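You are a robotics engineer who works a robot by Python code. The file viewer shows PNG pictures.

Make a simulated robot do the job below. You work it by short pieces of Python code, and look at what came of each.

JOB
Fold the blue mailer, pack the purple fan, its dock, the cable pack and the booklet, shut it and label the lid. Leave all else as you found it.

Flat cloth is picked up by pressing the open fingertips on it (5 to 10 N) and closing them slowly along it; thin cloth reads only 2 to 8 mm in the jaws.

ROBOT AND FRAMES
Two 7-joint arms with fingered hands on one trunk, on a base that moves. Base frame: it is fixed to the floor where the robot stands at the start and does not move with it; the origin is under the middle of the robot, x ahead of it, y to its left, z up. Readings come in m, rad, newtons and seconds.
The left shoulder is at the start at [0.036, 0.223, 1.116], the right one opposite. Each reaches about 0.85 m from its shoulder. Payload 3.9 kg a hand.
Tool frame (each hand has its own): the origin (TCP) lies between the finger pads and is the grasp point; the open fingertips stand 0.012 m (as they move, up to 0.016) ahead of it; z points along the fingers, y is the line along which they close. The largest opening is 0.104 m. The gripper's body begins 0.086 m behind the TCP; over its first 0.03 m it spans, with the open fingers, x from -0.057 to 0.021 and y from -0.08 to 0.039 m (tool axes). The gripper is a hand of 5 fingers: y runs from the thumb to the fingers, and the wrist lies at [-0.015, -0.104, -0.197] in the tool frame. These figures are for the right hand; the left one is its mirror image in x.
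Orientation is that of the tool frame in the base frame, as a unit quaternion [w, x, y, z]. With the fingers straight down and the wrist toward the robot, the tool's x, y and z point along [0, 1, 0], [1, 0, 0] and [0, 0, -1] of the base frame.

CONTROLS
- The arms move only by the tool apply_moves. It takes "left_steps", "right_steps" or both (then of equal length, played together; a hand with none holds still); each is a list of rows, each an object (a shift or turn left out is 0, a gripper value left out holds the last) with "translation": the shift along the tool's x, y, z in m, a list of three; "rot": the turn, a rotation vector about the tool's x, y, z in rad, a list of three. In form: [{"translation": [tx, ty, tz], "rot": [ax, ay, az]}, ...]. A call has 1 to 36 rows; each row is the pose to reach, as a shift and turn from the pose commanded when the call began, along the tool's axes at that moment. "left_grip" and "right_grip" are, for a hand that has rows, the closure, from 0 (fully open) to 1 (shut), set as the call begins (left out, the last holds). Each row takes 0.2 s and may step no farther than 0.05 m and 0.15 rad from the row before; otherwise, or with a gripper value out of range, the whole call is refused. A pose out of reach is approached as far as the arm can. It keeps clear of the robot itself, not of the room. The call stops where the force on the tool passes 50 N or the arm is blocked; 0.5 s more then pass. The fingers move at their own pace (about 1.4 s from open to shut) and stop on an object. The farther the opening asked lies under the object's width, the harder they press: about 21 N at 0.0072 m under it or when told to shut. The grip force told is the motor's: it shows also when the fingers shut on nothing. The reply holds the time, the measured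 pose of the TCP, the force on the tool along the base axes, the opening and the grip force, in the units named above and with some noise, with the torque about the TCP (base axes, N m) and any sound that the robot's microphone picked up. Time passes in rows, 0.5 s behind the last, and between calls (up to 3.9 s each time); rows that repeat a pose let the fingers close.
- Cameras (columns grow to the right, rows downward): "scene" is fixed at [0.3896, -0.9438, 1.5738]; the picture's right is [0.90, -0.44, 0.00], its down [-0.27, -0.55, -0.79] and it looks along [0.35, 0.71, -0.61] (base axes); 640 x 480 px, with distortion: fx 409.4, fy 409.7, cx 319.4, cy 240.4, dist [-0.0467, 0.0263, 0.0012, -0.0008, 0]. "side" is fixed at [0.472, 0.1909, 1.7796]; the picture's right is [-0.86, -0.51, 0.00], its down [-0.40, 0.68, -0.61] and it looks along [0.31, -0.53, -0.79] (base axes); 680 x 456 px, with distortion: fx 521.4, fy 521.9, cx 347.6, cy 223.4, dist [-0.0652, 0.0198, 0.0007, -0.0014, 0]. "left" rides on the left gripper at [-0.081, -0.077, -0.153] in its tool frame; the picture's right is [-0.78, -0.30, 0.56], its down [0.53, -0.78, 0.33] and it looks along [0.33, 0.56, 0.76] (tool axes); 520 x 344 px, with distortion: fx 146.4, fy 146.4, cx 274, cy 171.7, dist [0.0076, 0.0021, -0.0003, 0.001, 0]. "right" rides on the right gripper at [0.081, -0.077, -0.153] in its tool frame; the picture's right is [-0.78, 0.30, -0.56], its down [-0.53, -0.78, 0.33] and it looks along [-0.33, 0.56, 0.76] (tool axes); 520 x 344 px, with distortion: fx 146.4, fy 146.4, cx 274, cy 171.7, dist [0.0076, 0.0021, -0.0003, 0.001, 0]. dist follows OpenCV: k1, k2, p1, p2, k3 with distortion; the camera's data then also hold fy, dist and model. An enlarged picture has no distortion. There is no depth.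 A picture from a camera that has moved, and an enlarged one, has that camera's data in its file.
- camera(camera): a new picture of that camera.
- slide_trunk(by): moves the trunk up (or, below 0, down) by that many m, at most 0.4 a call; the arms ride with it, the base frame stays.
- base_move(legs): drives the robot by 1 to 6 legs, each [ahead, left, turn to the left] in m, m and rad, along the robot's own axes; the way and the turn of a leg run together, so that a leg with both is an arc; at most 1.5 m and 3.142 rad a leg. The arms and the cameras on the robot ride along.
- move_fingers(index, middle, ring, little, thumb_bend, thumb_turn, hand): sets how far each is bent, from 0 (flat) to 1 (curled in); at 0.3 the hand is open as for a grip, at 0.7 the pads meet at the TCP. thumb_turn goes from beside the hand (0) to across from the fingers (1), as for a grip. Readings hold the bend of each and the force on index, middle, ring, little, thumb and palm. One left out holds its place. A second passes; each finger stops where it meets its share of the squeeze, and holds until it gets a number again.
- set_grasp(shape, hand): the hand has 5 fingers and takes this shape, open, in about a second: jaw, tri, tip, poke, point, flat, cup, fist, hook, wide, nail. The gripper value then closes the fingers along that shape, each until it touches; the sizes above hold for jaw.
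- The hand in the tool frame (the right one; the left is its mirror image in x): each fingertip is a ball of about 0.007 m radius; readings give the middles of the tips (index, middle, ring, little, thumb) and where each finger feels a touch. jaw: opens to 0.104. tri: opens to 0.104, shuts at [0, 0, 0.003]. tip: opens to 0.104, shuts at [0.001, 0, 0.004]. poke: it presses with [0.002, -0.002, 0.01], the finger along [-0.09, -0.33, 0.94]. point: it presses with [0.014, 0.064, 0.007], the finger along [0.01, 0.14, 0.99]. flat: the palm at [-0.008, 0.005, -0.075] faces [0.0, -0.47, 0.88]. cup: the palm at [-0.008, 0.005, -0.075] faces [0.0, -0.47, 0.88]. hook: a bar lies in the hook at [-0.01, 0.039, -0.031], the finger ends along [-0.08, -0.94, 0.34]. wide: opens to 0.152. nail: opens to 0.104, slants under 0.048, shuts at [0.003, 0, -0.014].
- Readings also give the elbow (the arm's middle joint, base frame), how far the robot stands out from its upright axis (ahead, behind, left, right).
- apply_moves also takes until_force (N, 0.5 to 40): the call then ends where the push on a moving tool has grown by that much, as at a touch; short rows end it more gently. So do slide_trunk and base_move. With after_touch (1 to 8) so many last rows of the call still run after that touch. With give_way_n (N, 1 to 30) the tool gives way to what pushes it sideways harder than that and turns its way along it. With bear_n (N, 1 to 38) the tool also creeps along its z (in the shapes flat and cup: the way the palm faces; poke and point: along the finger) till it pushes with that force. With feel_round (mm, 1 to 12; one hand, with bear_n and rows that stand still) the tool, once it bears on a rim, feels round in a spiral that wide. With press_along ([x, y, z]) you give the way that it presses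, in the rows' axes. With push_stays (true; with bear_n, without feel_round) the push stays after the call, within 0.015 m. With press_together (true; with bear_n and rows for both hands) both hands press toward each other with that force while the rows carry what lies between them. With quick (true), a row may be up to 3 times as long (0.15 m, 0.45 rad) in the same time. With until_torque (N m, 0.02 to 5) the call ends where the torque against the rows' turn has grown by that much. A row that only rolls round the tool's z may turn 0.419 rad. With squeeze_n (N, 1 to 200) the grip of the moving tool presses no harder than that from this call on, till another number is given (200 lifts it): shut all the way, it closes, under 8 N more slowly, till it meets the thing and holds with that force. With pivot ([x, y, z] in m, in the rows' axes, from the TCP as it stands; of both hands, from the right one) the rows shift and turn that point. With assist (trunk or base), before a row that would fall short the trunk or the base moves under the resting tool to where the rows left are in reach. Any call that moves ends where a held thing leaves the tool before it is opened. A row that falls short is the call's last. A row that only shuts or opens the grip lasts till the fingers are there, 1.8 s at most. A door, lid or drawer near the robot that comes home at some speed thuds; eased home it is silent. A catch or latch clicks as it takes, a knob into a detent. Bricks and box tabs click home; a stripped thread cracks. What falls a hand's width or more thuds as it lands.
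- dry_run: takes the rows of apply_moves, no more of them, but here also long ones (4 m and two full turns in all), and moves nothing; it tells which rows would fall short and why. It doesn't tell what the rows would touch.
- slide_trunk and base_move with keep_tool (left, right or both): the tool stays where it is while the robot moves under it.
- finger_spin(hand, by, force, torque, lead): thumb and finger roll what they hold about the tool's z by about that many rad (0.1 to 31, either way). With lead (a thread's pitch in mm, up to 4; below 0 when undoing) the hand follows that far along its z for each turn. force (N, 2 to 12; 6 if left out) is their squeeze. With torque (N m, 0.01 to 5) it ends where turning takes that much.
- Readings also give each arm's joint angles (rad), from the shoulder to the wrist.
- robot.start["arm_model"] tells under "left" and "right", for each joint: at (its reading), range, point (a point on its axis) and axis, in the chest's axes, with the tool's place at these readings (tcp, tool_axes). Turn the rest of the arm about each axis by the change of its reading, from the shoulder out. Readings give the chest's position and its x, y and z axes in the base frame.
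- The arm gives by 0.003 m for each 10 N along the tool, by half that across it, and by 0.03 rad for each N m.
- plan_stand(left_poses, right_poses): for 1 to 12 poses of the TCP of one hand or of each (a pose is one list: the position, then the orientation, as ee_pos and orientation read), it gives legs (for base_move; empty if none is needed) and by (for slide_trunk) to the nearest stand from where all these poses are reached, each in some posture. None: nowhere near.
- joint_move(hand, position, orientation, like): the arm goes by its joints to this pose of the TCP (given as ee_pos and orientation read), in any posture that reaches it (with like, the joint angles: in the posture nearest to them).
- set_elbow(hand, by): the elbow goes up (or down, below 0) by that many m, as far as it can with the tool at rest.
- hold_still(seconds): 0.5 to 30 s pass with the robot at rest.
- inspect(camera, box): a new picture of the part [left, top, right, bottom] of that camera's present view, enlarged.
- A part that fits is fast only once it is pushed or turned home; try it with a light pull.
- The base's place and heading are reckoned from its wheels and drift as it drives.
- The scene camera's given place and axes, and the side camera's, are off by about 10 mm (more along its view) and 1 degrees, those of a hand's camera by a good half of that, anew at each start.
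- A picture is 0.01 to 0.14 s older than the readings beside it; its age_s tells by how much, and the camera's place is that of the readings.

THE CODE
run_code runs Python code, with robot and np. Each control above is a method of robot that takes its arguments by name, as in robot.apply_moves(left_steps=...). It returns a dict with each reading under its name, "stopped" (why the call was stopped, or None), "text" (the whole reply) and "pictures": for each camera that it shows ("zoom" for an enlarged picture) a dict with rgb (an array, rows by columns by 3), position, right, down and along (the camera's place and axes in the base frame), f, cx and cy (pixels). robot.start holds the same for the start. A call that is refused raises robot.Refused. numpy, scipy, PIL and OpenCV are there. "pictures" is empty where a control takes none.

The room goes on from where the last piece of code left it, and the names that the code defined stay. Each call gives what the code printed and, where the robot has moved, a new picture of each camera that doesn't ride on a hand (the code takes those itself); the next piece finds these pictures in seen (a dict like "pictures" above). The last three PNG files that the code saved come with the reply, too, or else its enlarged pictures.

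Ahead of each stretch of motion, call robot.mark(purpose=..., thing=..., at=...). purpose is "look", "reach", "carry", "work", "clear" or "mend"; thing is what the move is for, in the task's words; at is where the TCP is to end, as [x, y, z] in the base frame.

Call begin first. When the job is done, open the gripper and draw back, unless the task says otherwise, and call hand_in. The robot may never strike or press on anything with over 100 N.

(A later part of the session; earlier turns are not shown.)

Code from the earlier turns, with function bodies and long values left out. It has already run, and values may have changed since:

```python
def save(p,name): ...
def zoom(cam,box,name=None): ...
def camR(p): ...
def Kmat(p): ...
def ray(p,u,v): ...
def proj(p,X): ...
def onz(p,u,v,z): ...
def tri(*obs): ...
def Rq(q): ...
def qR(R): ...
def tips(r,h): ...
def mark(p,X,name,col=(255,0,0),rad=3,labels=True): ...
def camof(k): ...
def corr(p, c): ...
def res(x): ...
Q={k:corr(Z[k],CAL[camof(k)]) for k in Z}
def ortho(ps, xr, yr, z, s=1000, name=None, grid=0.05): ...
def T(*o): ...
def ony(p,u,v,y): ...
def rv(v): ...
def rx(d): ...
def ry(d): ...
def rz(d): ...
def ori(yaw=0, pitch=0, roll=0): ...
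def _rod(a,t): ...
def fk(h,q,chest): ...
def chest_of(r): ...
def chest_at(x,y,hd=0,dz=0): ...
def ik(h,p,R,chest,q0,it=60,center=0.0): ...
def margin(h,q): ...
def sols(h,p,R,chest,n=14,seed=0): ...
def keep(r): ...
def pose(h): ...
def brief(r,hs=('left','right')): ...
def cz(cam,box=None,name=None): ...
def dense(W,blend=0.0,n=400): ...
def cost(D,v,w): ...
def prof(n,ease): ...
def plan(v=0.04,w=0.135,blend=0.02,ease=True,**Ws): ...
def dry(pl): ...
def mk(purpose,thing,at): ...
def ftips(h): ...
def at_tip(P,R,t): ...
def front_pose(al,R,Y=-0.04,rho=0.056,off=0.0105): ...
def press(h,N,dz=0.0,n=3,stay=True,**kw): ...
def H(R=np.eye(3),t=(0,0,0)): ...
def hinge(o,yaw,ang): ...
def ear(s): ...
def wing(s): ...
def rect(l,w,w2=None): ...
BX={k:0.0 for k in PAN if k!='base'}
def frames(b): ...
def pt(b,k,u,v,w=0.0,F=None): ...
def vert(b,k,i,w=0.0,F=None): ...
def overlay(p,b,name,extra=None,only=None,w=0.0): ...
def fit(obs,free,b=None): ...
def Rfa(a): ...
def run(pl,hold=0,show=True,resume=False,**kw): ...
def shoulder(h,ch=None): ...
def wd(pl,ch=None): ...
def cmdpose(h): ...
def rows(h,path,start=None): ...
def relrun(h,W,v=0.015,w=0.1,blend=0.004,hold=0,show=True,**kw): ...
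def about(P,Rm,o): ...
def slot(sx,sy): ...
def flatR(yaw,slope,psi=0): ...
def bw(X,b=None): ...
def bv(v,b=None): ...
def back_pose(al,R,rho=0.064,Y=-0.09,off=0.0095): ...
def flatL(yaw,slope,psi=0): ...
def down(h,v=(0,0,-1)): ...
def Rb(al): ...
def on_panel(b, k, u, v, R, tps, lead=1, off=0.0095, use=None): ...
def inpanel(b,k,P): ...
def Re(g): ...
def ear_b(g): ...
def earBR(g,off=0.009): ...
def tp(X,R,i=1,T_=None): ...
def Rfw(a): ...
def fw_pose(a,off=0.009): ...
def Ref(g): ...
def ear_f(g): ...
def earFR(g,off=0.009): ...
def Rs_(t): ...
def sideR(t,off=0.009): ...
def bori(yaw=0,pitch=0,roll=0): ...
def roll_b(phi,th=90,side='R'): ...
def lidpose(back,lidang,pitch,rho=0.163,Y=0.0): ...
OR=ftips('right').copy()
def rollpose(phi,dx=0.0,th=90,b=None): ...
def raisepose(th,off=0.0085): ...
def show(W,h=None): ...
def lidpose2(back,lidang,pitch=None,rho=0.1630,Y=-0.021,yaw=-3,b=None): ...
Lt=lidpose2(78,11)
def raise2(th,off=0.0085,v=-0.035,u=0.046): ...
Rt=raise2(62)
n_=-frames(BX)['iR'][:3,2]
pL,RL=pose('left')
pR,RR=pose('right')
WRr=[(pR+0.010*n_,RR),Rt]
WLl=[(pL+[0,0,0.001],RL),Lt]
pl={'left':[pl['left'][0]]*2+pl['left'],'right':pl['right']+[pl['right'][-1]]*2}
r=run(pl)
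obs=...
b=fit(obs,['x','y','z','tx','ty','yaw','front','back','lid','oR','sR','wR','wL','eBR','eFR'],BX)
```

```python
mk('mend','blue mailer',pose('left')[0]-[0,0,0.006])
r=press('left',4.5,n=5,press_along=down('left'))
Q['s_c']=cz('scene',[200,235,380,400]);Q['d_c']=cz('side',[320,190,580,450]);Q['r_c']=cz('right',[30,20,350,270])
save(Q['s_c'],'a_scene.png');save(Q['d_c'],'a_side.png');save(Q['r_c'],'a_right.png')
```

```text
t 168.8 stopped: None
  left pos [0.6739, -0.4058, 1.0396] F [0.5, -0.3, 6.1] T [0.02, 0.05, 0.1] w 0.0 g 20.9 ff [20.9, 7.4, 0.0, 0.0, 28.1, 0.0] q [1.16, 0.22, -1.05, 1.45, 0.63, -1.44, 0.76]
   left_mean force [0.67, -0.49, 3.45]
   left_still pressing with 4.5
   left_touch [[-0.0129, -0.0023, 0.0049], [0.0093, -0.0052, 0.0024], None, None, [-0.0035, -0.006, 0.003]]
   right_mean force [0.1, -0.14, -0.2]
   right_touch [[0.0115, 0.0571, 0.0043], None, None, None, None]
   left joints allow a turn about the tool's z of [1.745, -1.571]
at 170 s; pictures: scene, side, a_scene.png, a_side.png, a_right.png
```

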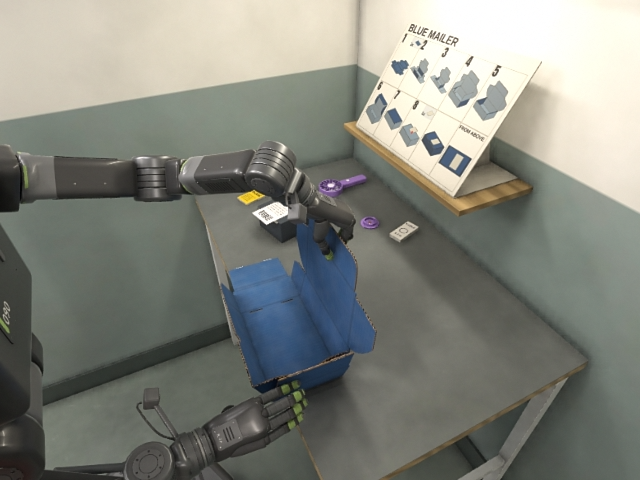

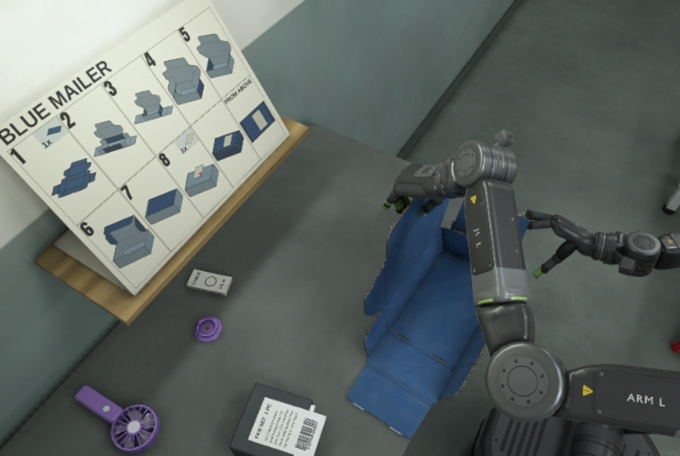

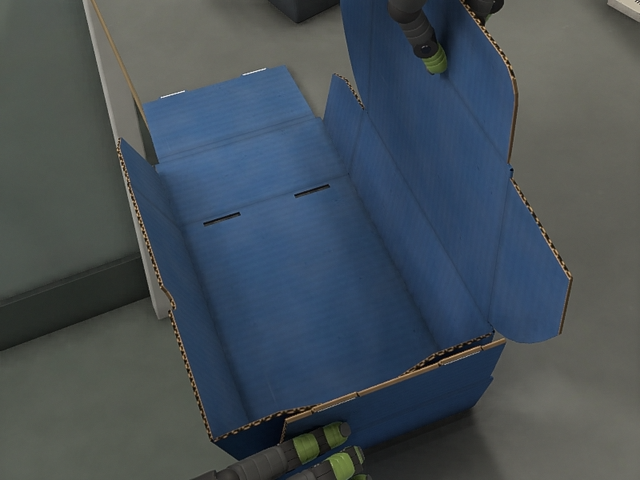

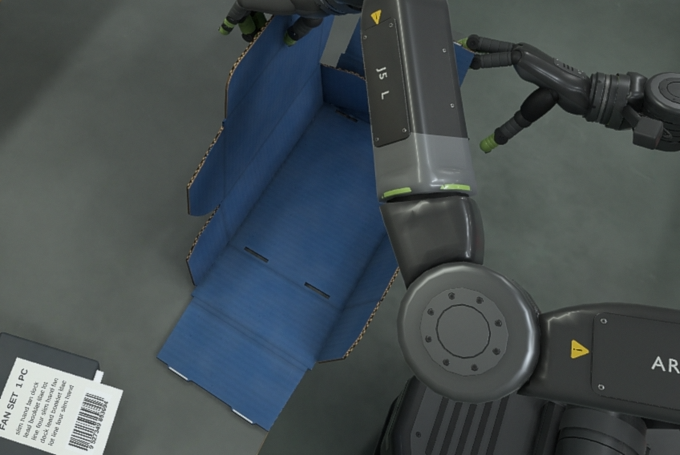

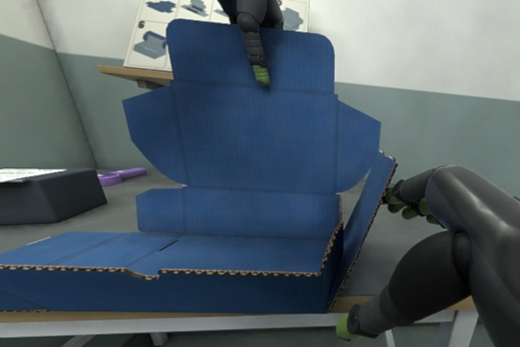

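```python
obs=[('d_c','iL',2,158,357),('d_c','iL',1,269,431),('s_c','iL',1,144,104),('s_c','iL',2,286,66),
('d_c','base',slot(1,1),257,254.5),('d_c','base',slot(-1,1),317.5,290),
('s_c','base',slot(1,1),312,191),('s_c','base',slot(-1,1),222.5,218.5),
('s_c','front',1,213,440),('s_c','back',2,493,332),('s_c','base',2,470,406),
('s_c','iR',1,506,341),('s_c','iR',2,287,419),('s_c','oR',1,493,377),('s_c','lid',2,511,175),('s_c','wR',5,570,278),('s_c','wR',4,560,335),
('d_c','wL',5,188,186),('d_c','wL',4,189,214),('d_c','lid',1,224,120),('s_c','eBR',4,440,352)]
b=fit(obs,['x','y','z','yaw','front','back','lid','oR','sR','wR','wL','eBR'],dict(b,tx=0,ty=0))
b=fit(obs,['x','y','yaw','front','back','lid','oR','sR','wR','wL','eBR'],dict(b,z=0.8013))
overlay(Q['s_c'],b,'a_scene.png',extra=np.r_[tips(r,'right'),tips(r,'left')]);overlay(Q['d_c'],b,'a_side.png');overlay(Q['r_c'],b,'a_right.png',extra=tips(r,'right'))
print(inpanel(b,'lid',tips(r,'left')).round(4));print(inpanel(b,'iR',tips(r,'right')).round(4));print(inpanel(b,'base',pose('left')[0]))
```

```text
{'x': 0.5665, 'y': -0.3886, 'z': 0.8038, 'yaw': -3.3, 'front': 66.6, 'back': 76.2, 'lid': 11.2, 'oR': 68.9, 'sR': 2.8, 'wR': -7.6, 'wL': 0.6, 'eBR': 85.0} res mm [-1.6 -0.9 -0.4 -0.1 -1.9  0.6 -0.8 -0.8 -0.5 -0.7 -0.1 -0.1  0.3  0.2 -0.3  0.6 -0.2 -0.2  2.4 -0.6  0.8 -0.4 -0.3 -0.8 -0.8  1.2 -0.4  0.2 -0.4 -2.2  0.5
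  1.7  0.5  0.4  0.1  0.8 -0.1 -0.8 -0.3  1.1 -1.9  1.2]
{'x': 0.567, 'y': -0.3882, 'yaw': -3.2, 'front': 66.5, 'back': 76.4, 'lid': 10.9, 'oR': 69.5, 'sR': 2.3, 'wR': -8.0, 'wL': 0.4, 'eBR': 86.4} res mm [-2.2  0.2 -1.2  0.8 -1.2  2.1 -0.5  0.7 -1.3  0.5 -1.   1.   0.8  1.4  0.3  1.9  0.5  0.8  2.4  0.5  1.   0.5 -0.5 -0.8 -0.5  1.1 -0.5  0.2 -0.3 -1.   0.9
  2.5  0.9  1.2 -0.7  2.1 -0.8  0.5 -1.   2.6 -2.4  1.4]
[[ 0.1596 -0.0231 -0.0048]
 [ 0.1605 -0.0009 -0.0053]
 [ 0.1656  0.0145 -0.0119]
 [ 0.1777  0.0252 -0.05  ]
 [ 0.1594 -0.0154  0.0063]]
[[ 0.039  -0.0412 -0.0098]
 [ 0.0354 -0.0376 -0.0263]
 [ 0.034  -0.038  -0.0432]
 [ 0.0417 -0.0506 -0.0631]
 [-0.0349 -0.1321 -0.0044]]
[[ 0.1077 -0.0115  0.2383]]
at 170 s; pictures: a_scene.png, a_side.png, a_right.png
```

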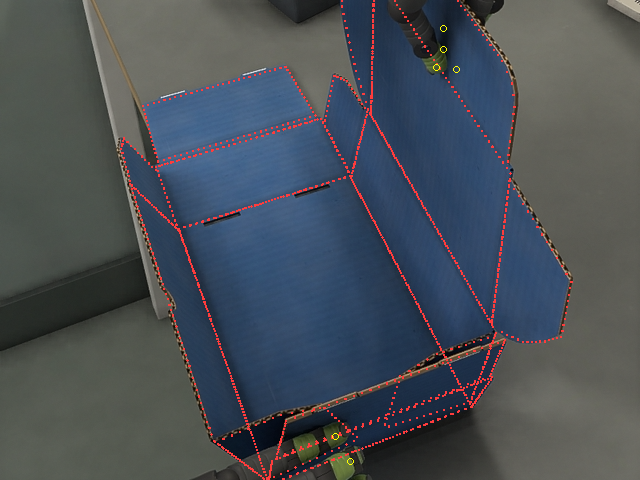

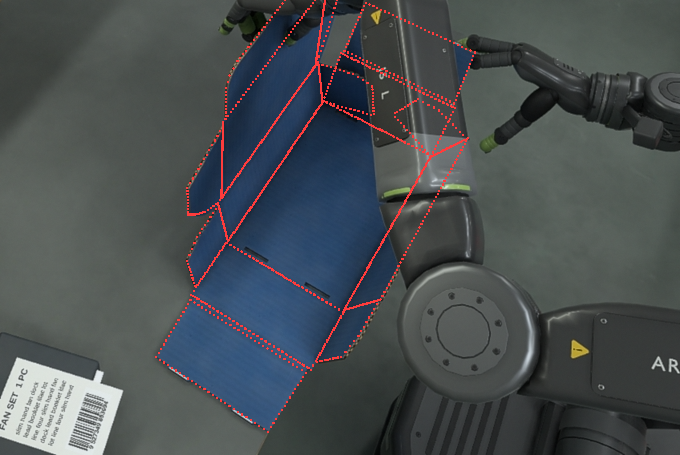

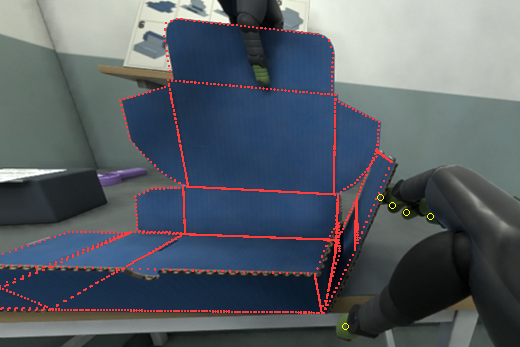

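```python
BX.update(b);BX.update(sR=0)
r=press('left',7,n=2,press_along=down('left'))
W=[raise2(76,v=-0.034,u=0.042),raise2(83,v=-0.030,u=0.044),raise2(89,v=-0.024),rollpose(0,dx=-0.002,th=89)]
for P,R in W: print(inpanel(BX,'base',P+OR@R.T)[[0,4]].round(3).tolist())
pl=plan(right=W,v=0.014,w=0.08,blend=0.004);dry(pl)
mk('work','blue mailer',W[-1][0])
r=run(pl)
b=dict(BX,oR=89,eBR=90,eFR=90,front=86)
Q['s_c']=cz('scene',[200,235,380,400]);Q['l_c']=cz('left',[200,100,520,344]);Q['r_c']=cz('right',[30,20,350,270])
overlay(Q['s_c'],b,'a_scene.png',extra=np.r_[tips(r,'right')]);overlay(Q['l_c'],b,'a_left.png',extra=np.r_[tips(r,'right')]);overlay(Q['r_c'],b,'a_right.png',extra=tips(r,'right'))
```

```text
t 173.3 stopped: None
  left pos [0.6741, -0.4062, 1.0373] F [0.1, 0.0, 5.9] T [0.05, 0.05, 0.04] w 0.0 g 20.8 ff [13.1, 10.4, 0.0, 0.0, 23.1, 0.0] q [1.16, 0.22, -1.05, 1.45, 0.62, -1.44, 0.76]
   left_mean force [0.84, -0.98, 4.89]
   left_still pressing with 7
   left_touch [[-0.0079, -0.0025, 0.0047], [0.0107, -0.0024, 0.0031], None, None, [0.0019, -0.0049, 0.0027]]
   right_mean force [-0.15, -0.3, -0.12]
   left joints allow a turn about the tool's z of [1.745, -1.571]
[[-0.034, -0.164, 0.121], [-0.125, -0.142, 0.053]]
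[[-0.03, -0.15, 0.127], [-0.121, -0.126, 0.058]]
[[-0.024, -0.136, 0.131], [-0.114, -0.113, 0.061]]
[[-0.001, -0.136, 0.131], [-0.091, -0.112, 0.061]]
7 rows: every row is in reach
right fingertips at the last pose, as now bent (base frame): [[0.561, -0.526, 0.933], [0.563, -0.54, 0.925], [0.562, -0.556, 0.92], [0.548, -0.576, 0.922], [0.473, -0.496, 0.862]]
t 176.0 stopped: None
  left pos [0.6736, -0.4058, 1.0371] F [2.0, 0.5, 6.7] T [0.04, 0.03, -0.07] w 0.0 g 20.8 ff [11.3, 11.8, 0.1, 0.0, 21.6, 0.0] q [1.16, 0.22, -1.05, 1.45, 0.62, -1.43, 0.76]
  right pos [0.5135, -0.5139, 0.9002] F [-5.0, -0.6, 2.0] T [0.07, 0.23, -0.01] w 0.1018 g 0.1 ff [1.7, 0.0, 0.1, 0.0, 7.3, 0.1] q [-0.25, 0.35, -0.54, 2.04, -1.02, -0.59, 1.74]
   left_still pressing with 7
   left_touch [[-0.0018, -0.0008, 0.0026], [0.011, -0.0022, 0.0031], None, None, [0.0021, -0.0043, 0.0025]]
   right_touch [[0.0097, 0.0506, 0.0082], None, None, None, [-0.001, -0.0612, -0.0046]]
   right joints allow a turn about the tool's z of [0.698, -2.793]
  err right [-0.7 -0.2  1.6] mm [ 0.   0.2 -0.3] deg
at 177 s; pictures: scene, side, a_scene.png, a_left.png, a_right.png
```

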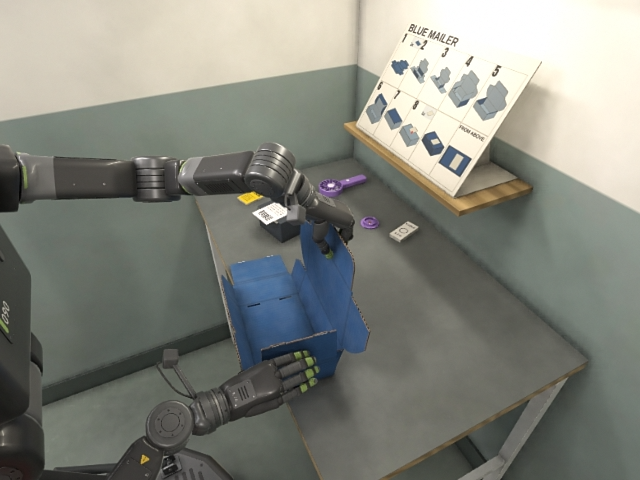

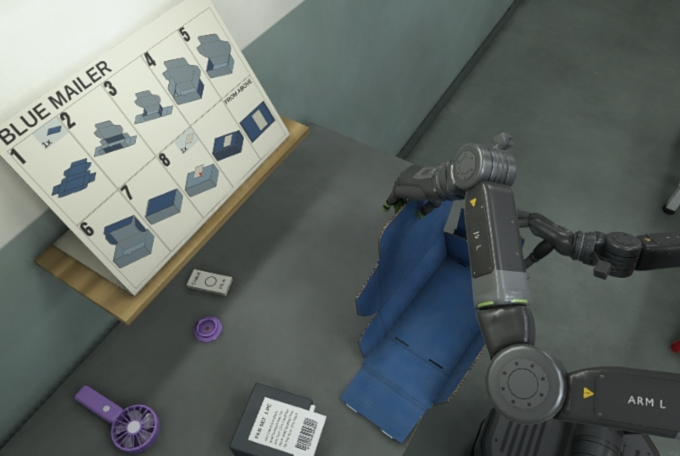

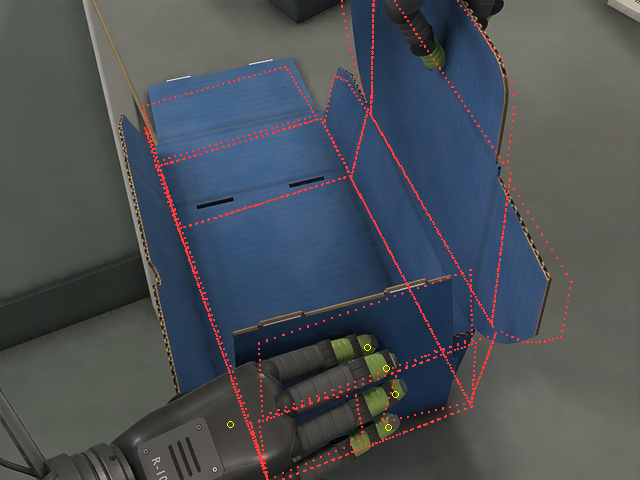

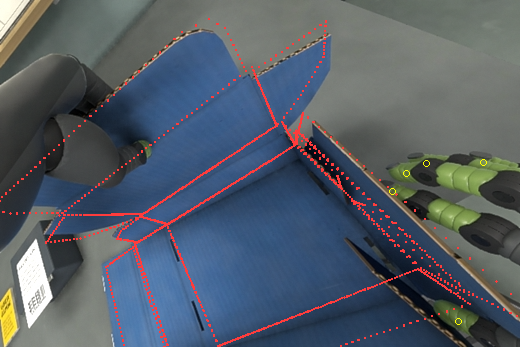

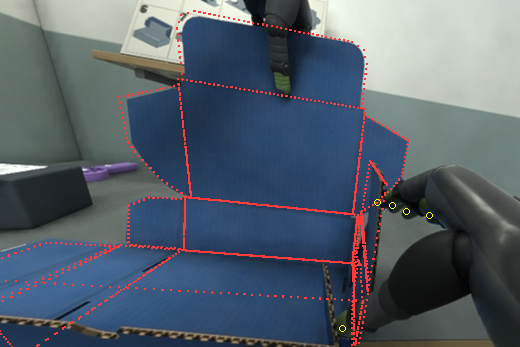

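```python
save(Q['s_c'],'a_scene.png');Q['d_c']=cz('side',[320,190,580,450],'a_side.png');Q['l_c']=cz('left',[300,160,520,344],'a_left.png')
```

```text
at 177 s; pictures: a_scene.png, a_side.png, a_left.png
```

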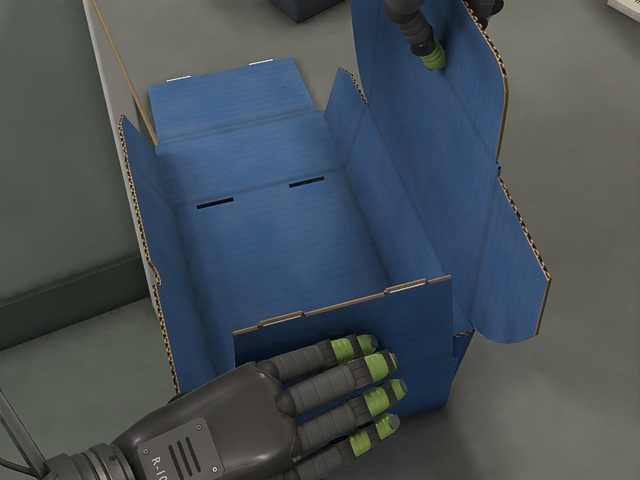

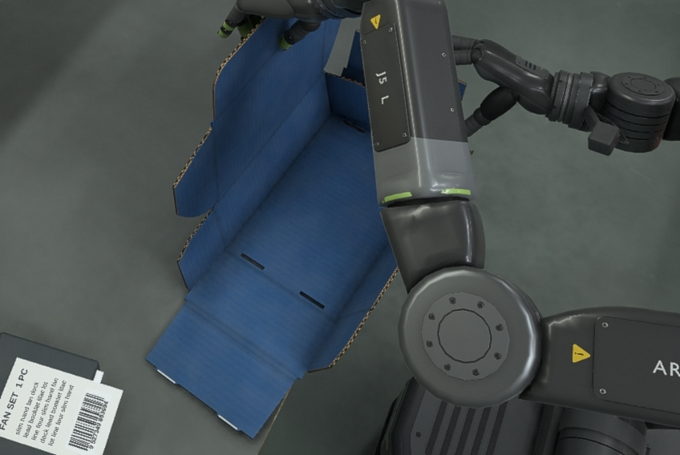

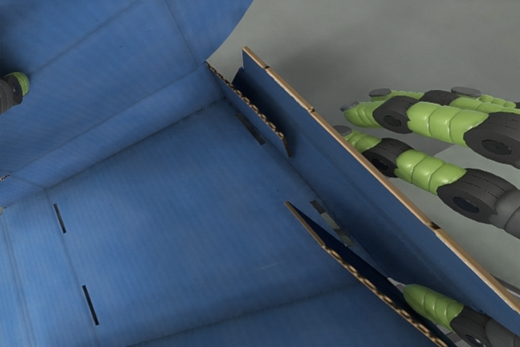

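```python
Q['r_d']=cz('right',[100,130,400,344],'a_right.png')
```

```text
at 177 s; pictures: a_right.png
```

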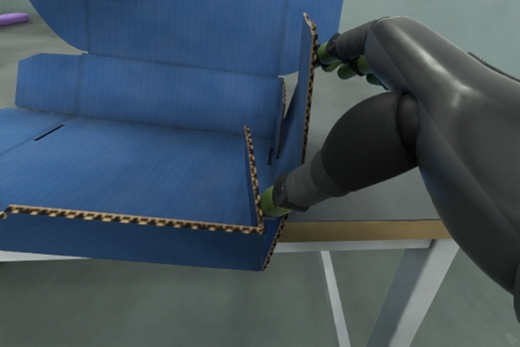

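```python
obs=[('d_c','iL',2,146,357),('d_c','iL',1,253,438),('s_c','iL',1,148,87),('s_c','iL',2,291,57),
('d_c','base',slot(1,1),252.5,261),('d_c','base',slot(-1,1),312.5,299.5),
('s_c','base',slot(1,1),307,181.5),('s_c','base',slot(-1,1),215,203),
('s_c','back',2,474,332),('s_c','base',2,446,403),
('s_c','iR',1,452,277),('s_c','iR',2,233,333),('s_c','lid',2,499,170),('s_c','wR',5,549,278),('s_c','wR',4,537,335),
('d_c','wL',5,174,186),('d_c','wL',4,177,214),('d_c','lid',1,213,120),
('r_d','front',1,262,231),('r_d','base',3,263,269),('r_d','eFR',3,246,127),('r_d','iR',2,305,14),('r_d','back',2,283,77)]
b=fit(obs,['x','y','yaw','front','back','lid','oR','sR','wR','eFR'],dict(BX,oR=89,eBR=90,eFR=100))
b2=fit(obs,['x','y','z','tx','ty','yaw','front','back','lid','oR','sR','wR','eFR'],b)
overlay(Q['s_c'],b,'a_scene.png',extra=np.r_[tips(r,'right'),tips(r,'left')]);overlay(Q['l_c'],b,'a_left.png',extra=tips(r,'right'));overlay(Q['r_d'],b,'a_right.png',extra=tips(r,'right'))
print(inpanel(b,'lid',tips(r,'left')).round(4));print(inpanel(b,'base',tips(r,'right')).round(4));print(inpanel(b,'base',pose('left')[0]))
```

```text
{'x': 0.5617, 'y': -0.3758, 'yaw': -6.3, 'front': 70.4, 'back': 76.4, 'lid': 7.3, 'oR': 447.3, 'sR': -720.0, 'wR': -6.4, 'eFR': 105.7} res mm [-0.9  1.5 -0.3  1.4  0.9  6.1  1.1  2.4 -1.1  0.1 -2.3  0.9  2.3  3.1  3.4  5.4  1.  -0.7  3.6  0.7 -1.8 -2.8 -0.2  2.2  1.8 -0.5  1.3  2.3  0.   1.6  0.8
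  1.2  1.9  1.3 -1.   2.6 -2.4 -0.5 -4.1  0.5  0.5  4.3 -1.6 14.3 -2.9  0.2]
{'x': 0.558, 'y': -0.3761, 'z': 0.8077, 'tx': -0.2, 'ty': 2.2, 'yaw': -7.0, 'front': 66.7, 'back': 75.8, 'lid': 10.5, 'oR': 446.2, 'sR': -720.0, 'wR': -7.9, 'eFR': 105.7} res mm [ 0.4 -0.3  0.7 -0.6 -0.8  0.1  0.7  1.4  1.9 -1.4  1.  -1.  -0.   1.4  0.2  0.9  0.3 -1.  -0.8  1.3  0.6 -2.5  0.5 -1.9 -0.1 -1.3  0.8  1.4 -0.   0.8  0.8
 -1.1  1.6 -1.3 -0.2  0.7 -3.4 -0.4 -4.  -0.8 -0.2 -1.6  2.3  5.2 -1.2 -1.8]
[[ 0.1574 -0.0207 -0.0042]
 [ 0.1588 -0.0064 -0.0039]
 [ 0.1641  0.009  -0.0072]
 [ 0.1786  0.0218 -0.0438]
 [ 0.1571 -0.0156  0.0078]]
[[ 0.0104 -0.1468  0.1294]
 [ 0.0172 -0.1634  0.1262]
 [ 0.0174 -0.1794  0.1207]
 [ 0.0056 -0.2011  0.1231]
 [-0.0815 -0.1266  0.0624]]
[[ 0.1146 -0.0174  0.2358]]
at 177 s; pictures: a_scene.png, a_left.png, a_right.png
```

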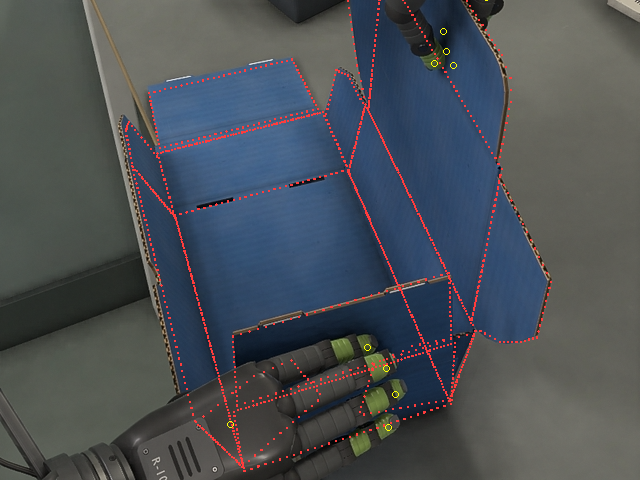

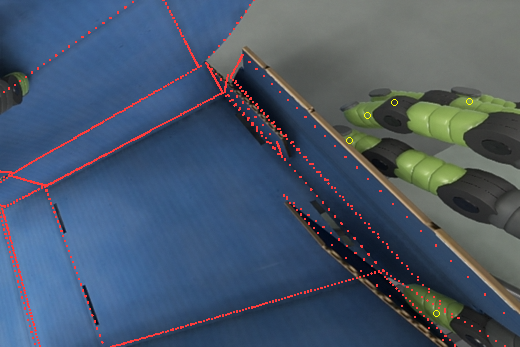

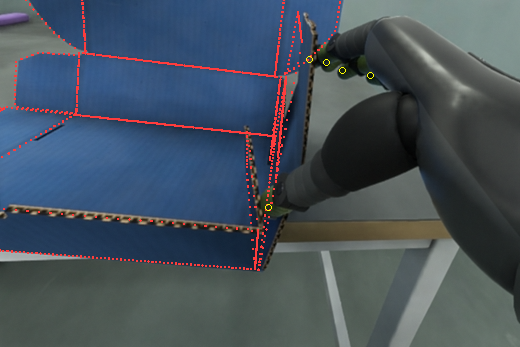

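```python
BX.update(x=0.559,y=-0.376,yaw=-6.8,front=67,back=76,lid=10.5,oR=84,sR=0,iR=0,wR=-8,eFR=85,eBR=90)
pR,RR=pose('right')
P=pR+bv([-0.013,-0.009,0.0])
mk('mend','blue mailer',P)
r=run(plan(right=[(P,RR)],v=0.01))
r=keep(robot.move_fingers(hand='right',thumb_bend=0.02));brief(r,('right',))
print(r['right_fingertips'],r['right_bend'])
print(inpanel(BX,'base',tips(r,'right')).round(4))
Q['s_c']=cz('scene',[200,235,380,400],'a_scene.png');Q['d_c']=cz('side',[320,190,580,450],'a_side.png');Q['r_d']=cz('right',[100,130,400,344],'a_right.png')
```

```text
t 177.7 stopped: None
  left pos [0.6741, -0.4044, 1.038] F [1.0, 1.5, 8.0] T [0.07, 0.04, 0.01] w 0.0 g 21.2 ff [11.9, 10.7, 0.1, 0.0, 22.1, 0.0] q [1.16, 0.22, -1.05, 1.45, 0.62, -1.44, 0.76]
  right pos [0.4993, -0.522, 0.8993] F [-0.2, -0.6, 0.1] T [0.05, -0.01, -0.01] w 0.0978 g 0.0 ff [0.6, 0.0, 0.1, 0.0, 0.0, 0.0] q [-0.3, 0.38, -0.53, 2.07, -1.06, -0.59, 1.78]
   left_still pressing with 7
   left_touch [[-0.0062, -0.0013, 0.0048], [0.0112, -0.0024, 0.0029], None, None, [0.0012, -0.0042, 0.0019]]
   right_touch [[0.0124, 0.058, 0.004], None, None, None, None]
   right joints allow a turn about the tool's z of [0.698, -2.618]
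  err right [-0.2 -0.7 -0.9] mm [ 0.1  0.1 -0.1] deg
t 178.8 stopped: None
  right pos [0.4994, -0.522, 0.8994] F [0.8, -0.8, 0.6] T [0.02, 0.01, -0.02] w 0.1203 g 0.5 ff [0.7, 0.0, 0.0, 0.0, 0.1, 0.0] q [-0.3, 0.38, -0.53, 2.07, -1.06, -0.59, 1.78]
   left_mean force [1.5, 1.11, 7.1]
   left_still pressing with 7
   left_touch [[-0.006, -0.0014, 0.0043], [0.0113, -0.0019, 0.0028], None, None, [0.0015, -0.0041, 0.0018]]
   right_mean force [0.06, -0.51, 0.13]
   right_touch [[0.0118, 0.0585, 0.0051], None, None, None, None]
[[0.0074, 0.0598, 0.0018], [-0.0107, 0.0594, 0.0036], [-0.0272, 0.06, -0.0002], [-0.043, 0.0571, -0.0191], [-0.0007, -0.0748, -0.0043]] [0.31, 0.3, 0.3, 0.31, 0.08, 0.97]
[[ 0.0048 -0.1581  0.1357]
 [ 0.008  -0.1727  0.1252]
 [ 0.0084 -0.1887  0.1197]
 [-0.0033 -0.2104  0.1221]
 [-0.1027 -0.138   0.0567]]
at 179 s; pictures: scene, side, a_scene.png, a_side.png, a_right.png
```

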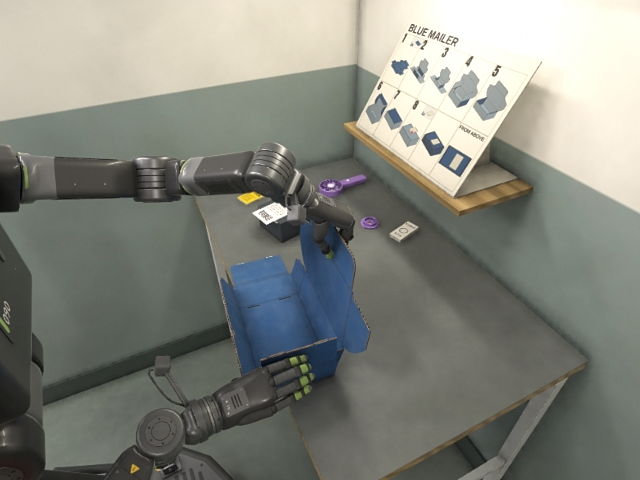

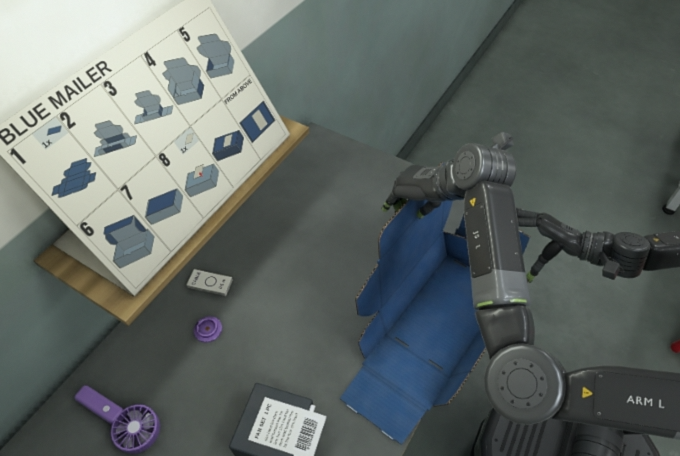

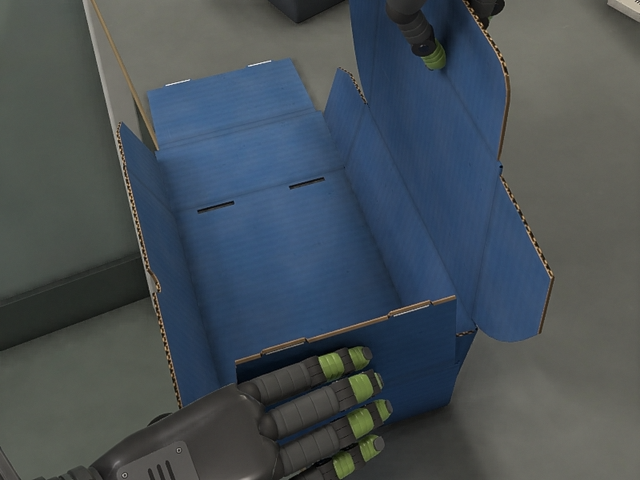

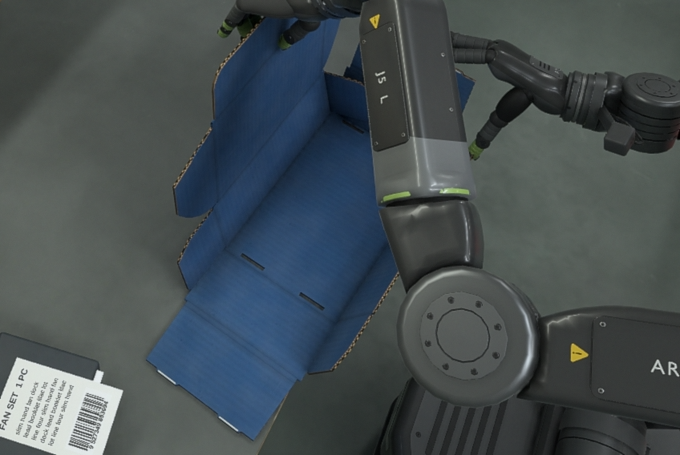

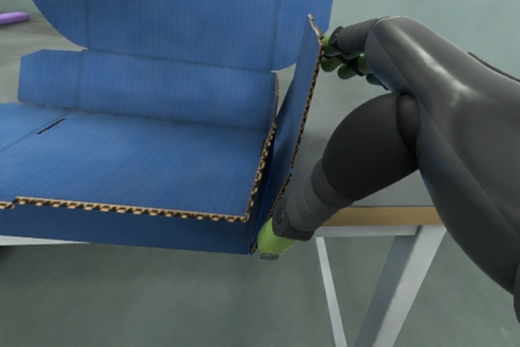

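```python
obs=[('d_c','iL',2,147,357),('d_c','iL',1,254,438),('s_c','iL',1,147,91),('s_c','iL',2,290,58),
('d_c','base',slot(1,1),253,261.5),('d_c','base',slot(-1,1),312,300),
('s_c','base',slot(1,1),307,182.5),('s_c','base',slot(-1,1),215.5,207),
('s_c','back',2,475,332),('s_c','base',2,448,403),
('s_c','iR',1,456,297),('s_c','iR',2,236,362),('s_c','lid',2,501,170),('s_c','wR',5,552,277),('s_c','wR',4,541,333),
('d_c','wL',5,174,186),('d_c','wL',4,177,214),('d_c','lid',1,213,120),
('r_d','front',1,247,219),('r_d','base',3,252,253),('r_d','iR',2,310,16),('r_d','back',2,277,73)]
b=fit(obs,['x','y','z','yaw','front','back','lid','oR','wR'],dict(BX,oR=82))
b=fit(obs,['x','y','yaw','front','back','lid','oR','wR'],dict(b,z=0.8025))
overlay(Q['s_c'],b,'a_scene.png',extra=np.r_[tips(r,'right'),tips(r,'left')]);overlay(Q['r_d'],b,'a_right.png',extra=tips(r,'right'))
print(inpanel(b,'iR',tips(r,'right')).round(4));print(inpanel(b,'base',tips(r,'right')).round(4));print(inpanel(b,'base',pose('left')[0]))
```

```text
{'x': 0.5588, 'y': -0.3763, 'z': 0.805, 'yaw': -6.6, 'front': 65.8, 'back': 74.0, 'lid': 10.1, 'oR': 81.6, 'wR': -8.7} res mm [-0.2  0.2  0.5  0.8 -0.1  0.1  0.6 -0.4  1.  -1.7  1.1 -0.4  0.2  0.9  0.4  0.3  0.7 -1.5 -0.7  0.5 -1.3 -3.1 -1.9 -2.8 -0.  -1.4  1.4  1.4 -0.3  1.4  1.3
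 -1.4  2.1 -1.4  0.1  0.2 -2.2 -0.4 -1.8 -2.9  3.3 10.7 -1.3 -2.9]
{'x': 0.5597, 'y': -0.3761, 'yaw': -6.5, 'front': 66.4, 'back': 74.6, 'lid': 9.2, 'oR': 82.0, 'wR': -8.8} res mm [-0.7  1.2 -0.1  1.5  0.6  1.8  1.   1.2  0.1 -0.6  0.2  0.4  0.8  2.2  1.2  1.7  0.6 -0.5  0.1  1.4 -0.8 -2.9 -0.8 -2.5  0.5 -0.3  1.9  2.4 -0.   2.3  0.9
  0.   1.8  0.1 -0.6  1.6 -2.1 -0.4 -2.  -2.1  1.8 12.8 -1.9 -0.9]
[[ 0.0527  0.0033 -0.0134]
 [ 0.0444  0.0065 -0.0293]
 [ 0.0412  0.0068 -0.0459]
 [ 0.0466 -0.005  -0.0671]
 [-0.0284 -0.1041 -0.0041]]
[[ 0.0033 -0.1581  0.1345]
 [ 0.0065 -0.1726  0.124 ]
 [ 0.0068 -0.1887  0.1185]
 [-0.005  -0.2103  0.1209]
 [-0.1041 -0.1374  0.0555]]
[[ 0.1168 -0.015   0.2354]]
at 179 s; pictures: a_scene.png, a_right.png
```

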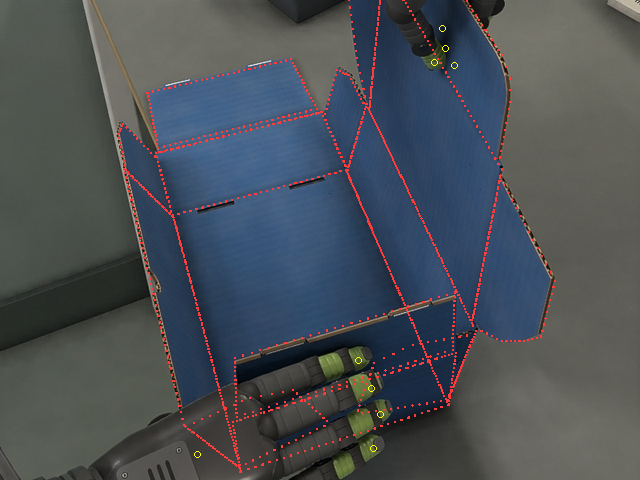

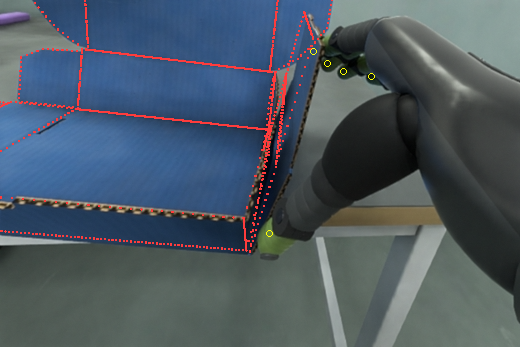

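```python
BX.update(b);BX['z']=0.8018
OR2=np.array(r['right_fingertips']);OR2[0]=OR[0]
def rollpose2(phi,xi=None,xt=None,th=90,T_=None,off=0.0095,u=None):
    T_=OR2 if T_ is None else T_
    R=bori(np.interp(phi,[0,45,90,140],[6,10,19,21]),np.interp(phi,[0,45,90,140],[43,36,16,-5]),np.interp(phi,[0,45,90,140],[30,18,0,-22]))
    b=roll_b(phi,th);lead=0 if phi<=90 else 2
    if u is None: u=np.interp(phi,[0,60,90],[0.048,0.056,0.066]) if phi<=90 else np.interp(phi,[90,140],[0.037,0.052])
    p,R=on_panel(b,'iR',u,0,R,T_,lead=lead,use=[0,1,2,3],off=off)
    t_=inpanel(BX,'base',p+T_@R.T)
    return (p+bv([xi-t_[0,0] if xi is not None else xt-t_[4,0],0,0]),R)
pR,RR=pose('right')
W=[(pR+bv([-0.025,0.0,-0.002]),RR),rollpose2(0,xi=-0.023)]+[rollpose2(f,xi=x) for f,x in ((15,-0.022),(30,-0.020),(45,-0.016))]
for P,R in W: print(inpanel(BX,'base',P+OR2@R.T).round(3).tolist(), inpanel(BX,'front',P+OR2@R.T)[4].round(3))
pl=plan(right=W,v=0.012,w=0.07,blend=0.004);dry(pl)
for P,R in pl['right']: print(inpanel(BX,'base',P+OR2@R.T)[[0,4]].round(3).tolist())
```

```text
[[-0.023, -0.158, 0.129], [-0.019, -0.173, 0.123], [-0.018, -0.189, 0.117], [-0.03, -0.21, 0.12], [-0.129, -0.137, 0.054]] [ 0.07   0.137 -0.026]
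[[-0.023, -0.135, 0.133], [-0.02, -0.15, 0.127], [-0.02, -0.166, 0.121], [-0.033, -0.187, 0.124], [-0.128, -0.11, 0.058]] [ 0.073  0.11  -0.023]
[[-0.022, -0.121, 0.136], [-0.018, -0.136, 0.131], [-0.018, -0.153, 0.126], [-0.03, -0.174, 0.131], [-0.13, -0.105, 0.062]] [ 0.078  0.105 -0.023]
[[-0.02, -0.106, 0.134], [-0.016, -0.121, 0.13], [-0.015, -0.138, 0.127], [-0.026, -0.159, 0.134], [-0.13, -0.1, 0.063]] [ 0.079  0.1   -0.023]
[[-0.016, -0.091, 0.129], [-0.011, -0.107, 0.126], [-0.01, -0.123, 0.124], [-0.02, -0.145, 0.132], [-0.128, -0.095, 0.06]] [ 0.075  0.095 -0.022]
10 rows: every row is in reach
right fingertips at the last pose, as now bent (base frame): [[0.535, -0.464, 0.934], [0.536, -0.481, 0.927], [0.536, -0.497, 0.926], [0.524, -0.517, 0.934], [0.421, -0.457, 0.862]]
[[-0.002, -0.158, 0.13], [-0.109, -0.137, 0.056]]
[[-0.012, -0.158, 0.13], [-0.118, -0.137, 0.055]]
[[-0.022, -0.156, 0.129], [-0.128, -0.135, 0.055]]
[[-0.023, -0.146, 0.131], [-0.129, -0.123, 0.056]]
[[-0.023, -0.136, 0.133], [-0.128, -0.112, 0.058]]
[[-0.022, -0.125, 0.135], [-0.129, -0.107, 0.06]]
[[-0.021, -0.115, 0.135], [-0.13, -0.103, 0.062]]
[[-0.02, -0.104, 0.134], [-0.13, -0.1, 0.062]]
[[-0.017, -0.096, 0.131], [-0.129, -0.097, 0.061]]
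[[-0.016, -0.091, 0.129], [-0.128, -0.095, 0.06]]
at 179 s; pictures: scene, side
```

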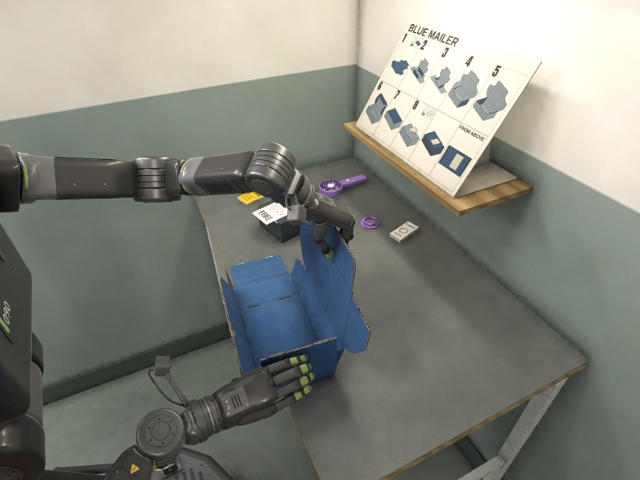

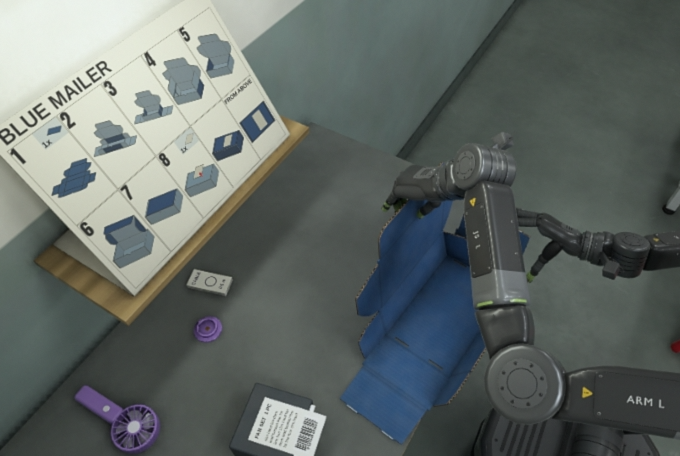

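```python
Ra=bori(0,43,30)
def atidx(X,R,T_=OR2,i=0): return (bw(X)-R@T_[i],R)
W=[(pR+bv([-0.026,0.0,-0.001]),RR),atidx([-0.027,-0.139,0.131],Ra)]
for P,R in W: print(inpanel(BX,'base',P+OR2@R.T).round(3).tolist())
pl=plan(right=W,v=0.012,w=0.07,blend=0.004);dry(pl)
mk('mend','blue mailer',W[-1][0])
r=run(pl)
b=dict(BX,oR=88)
Q['s_c']=cz('scene',[200,235,380,400]);Q['r_d']=cz('right',[100,130,400,344]);Q['l_c']=cz('left',[300,160,520,344])
overlay(Q['s_c'],b,'a_scene.png',extra=np.r_[tips(r,'right')]);overlay(Q['l_c'],b,'a_left.png',extra=np.r_[tips(r,'right')]);overlay(Q['r_d'],b,'a_right.png',extra=tips(r,'right'))
print(inpanel(b,'base',tips(r,'right')).round(4))
```

```text
[[-0.024, -0.158, 0.13], [-0.02, -0.173, 0.124], [-0.019, -0.189, 0.118], [-0.031, -0.21, 0.121], [-0.13, -0.137, 0.055]]
[[-0.027, -0.139, 0.131], [-0.025, -0.155, 0.125], [-0.027, -0.17, 0.119], [-0.042, -0.19, 0.122], [-0.129, -0.103, 0.056]]
6 rows: every row is in reach
right fingertips at the last pose, as now bent (base frame): [[0.518, -0.512, 0.937], [0.517, -0.527, 0.926], [0.514, -0.542, 0.921], [0.496, -0.56, 0.923], [0.419, -0.465, 0.857]]
t 181.1 stopped: None
  left pos [0.6738, -0.4041, 1.0379] F [0.8, 1.1, 7.2] T [0.02, -0.01, -0.03] w 0.0 g 21.4 ff [12.7, 10.2, 0.1, 0.0, 22.0, 0.0] q [1.16, 0.22, -1.05, 1.45, 0.62, -1.44, 0.76]
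  right pos [0.4742, -0.4945, 0.8997] F [-0.9, -0.8, -0.5] T [-0.02, -0.02, -0.02] w 0.1196 g 0.4 ff [0.5, 0.0, 0.0, 0.0, 0.0, 0.0] q [-0.36, 0.2, -0.61, 2.06, -1.3, -0.74, 1.81]
   left_still pressing with 7
   left_touch [[-0.0069, -0.0003, 0.0041], [0.011, -0.0019, 0.0025], None, None, [-0.0001, -0.004, 0.002]]
   right_touch [[0.0122, 0.0572, 0.0056], None, None, None, None]
   right joints allow a turn about the tool's z of [0.175, -5.585]
  err right [-0.6 -0.9  0.4] mm [-0.4  0.   0.3] deg
[[-0.0273 -0.1404  0.135 ]
 [-0.0255 -0.1551  0.1256]
 [-0.0275 -0.171   0.1202]
 [-0.0424 -0.1907  0.1226]
 [-0.1292 -0.1045  0.0559]]
at 181 s; pictures: scene, side, a_scene.png, a_left.png, a_right.png
```

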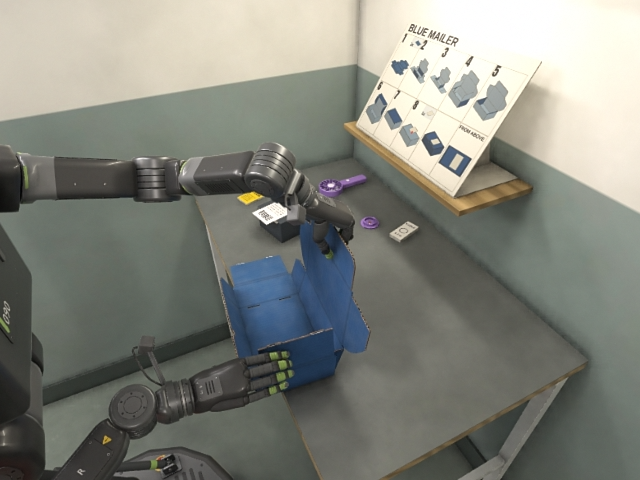

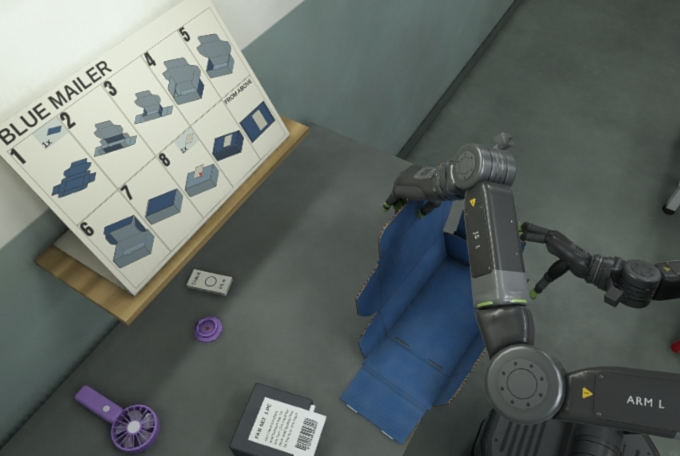

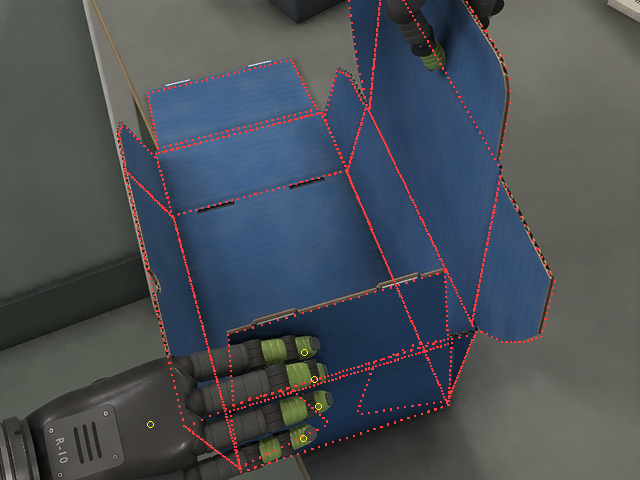

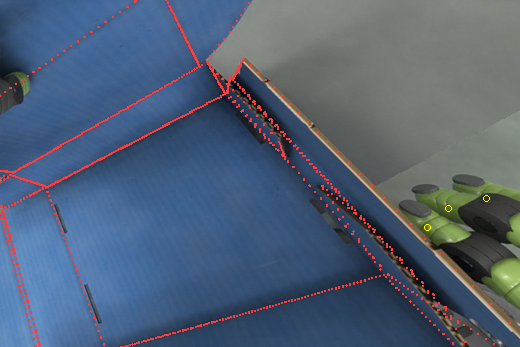

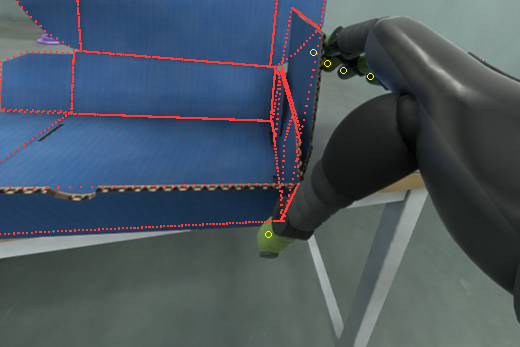

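```python
BX['oR']=88
P=atidx([-0.0895,-0.104,0.060],Ra,OR,4)
print(inpanel(BX,'base',P[0]+OR@Ra.T).round(3).tolist())
mk('work','blue mailer',P[0])
r=run(plan(right=[P],v=0.008),right_grip=0.0)
b=dict(BX,oR=88,front=87,eFR=88)
Q['s_c']=cz('scene',[200,235,380,400]);Q['r_d']=cz('right',[100,130,400,344]);Q['l_c']=cz('left',[300,160,520,344])
overlay(Q['s_c'],b,'a_scene.png',extra=np.r_[tips(r,'right')]);overlay(Q['l_c'],b,'a_left.png',extra=np.r_[tips(r,'right')]);overlay(Q['r_d'],b,'a_right.png',extra=tips(r,'right'))
print(inpanel(b,'base',tips(r,'right')).round(4))
```

```text
[[-0.003, -0.137, 0.129], [-0.001, -0.153, 0.123], [-0.003, -0.169, 0.118], [-0.018, -0.188, 0.12], [-0.09, -0.104, 0.06]]
t 182.6 stopped: None
  left pos [0.6737, -0.4042, 1.0379] F [1.6, 2.2, 6.7] T [0.02, -0.01, -0.01] w 0.0 g 20.7 ff [12.7, 10.1, 0.0, 0.0, 22.2, 0.1] q [1.16, 0.22, -1.05, 1.45, 0.62, -1.43, 0.76]
  right pos [0.5001, -0.4937, 0.8985] F [-2.4, -0.7, 0.7] T [0.0, 0.05, 0.03] w 0.097 g 0.0 ff [0.7, 0.0, 0.1, 0.0, 1.2, 0.0] q [-0.26, 0.22, -0.64, 2.0, -1.25, -0.79, 1.83]
   left_still pressing with 7
   left_touch [[-0.0053, -0.0009, 0.0042], [0.0115, -0.0013, 0.0026], None, None, [-0.0003, -0.0041, 0.0028]]
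   right_touch [[0.0116, 0.054, 0.0063], None, None, None, [-0.0002, -0.054, 0.0063]]
   right joints allow a turn about the tool's z of [0.349, -2.793]
  err right [0.8 0.8 0.7] mm [ 0.2 -0.1 -0.1] deg
[[-0.0027 -0.1372  0.1317]
 [-0.     -0.152   0.1241]
 [-0.0022 -0.1678  0.1185]
 [-0.0173 -0.1874  0.1208]
 [-0.0881 -0.1025  0.0606]]
at 184 s; pictures: scene, side, a_scene.png, a_left.png, a_right.png
```

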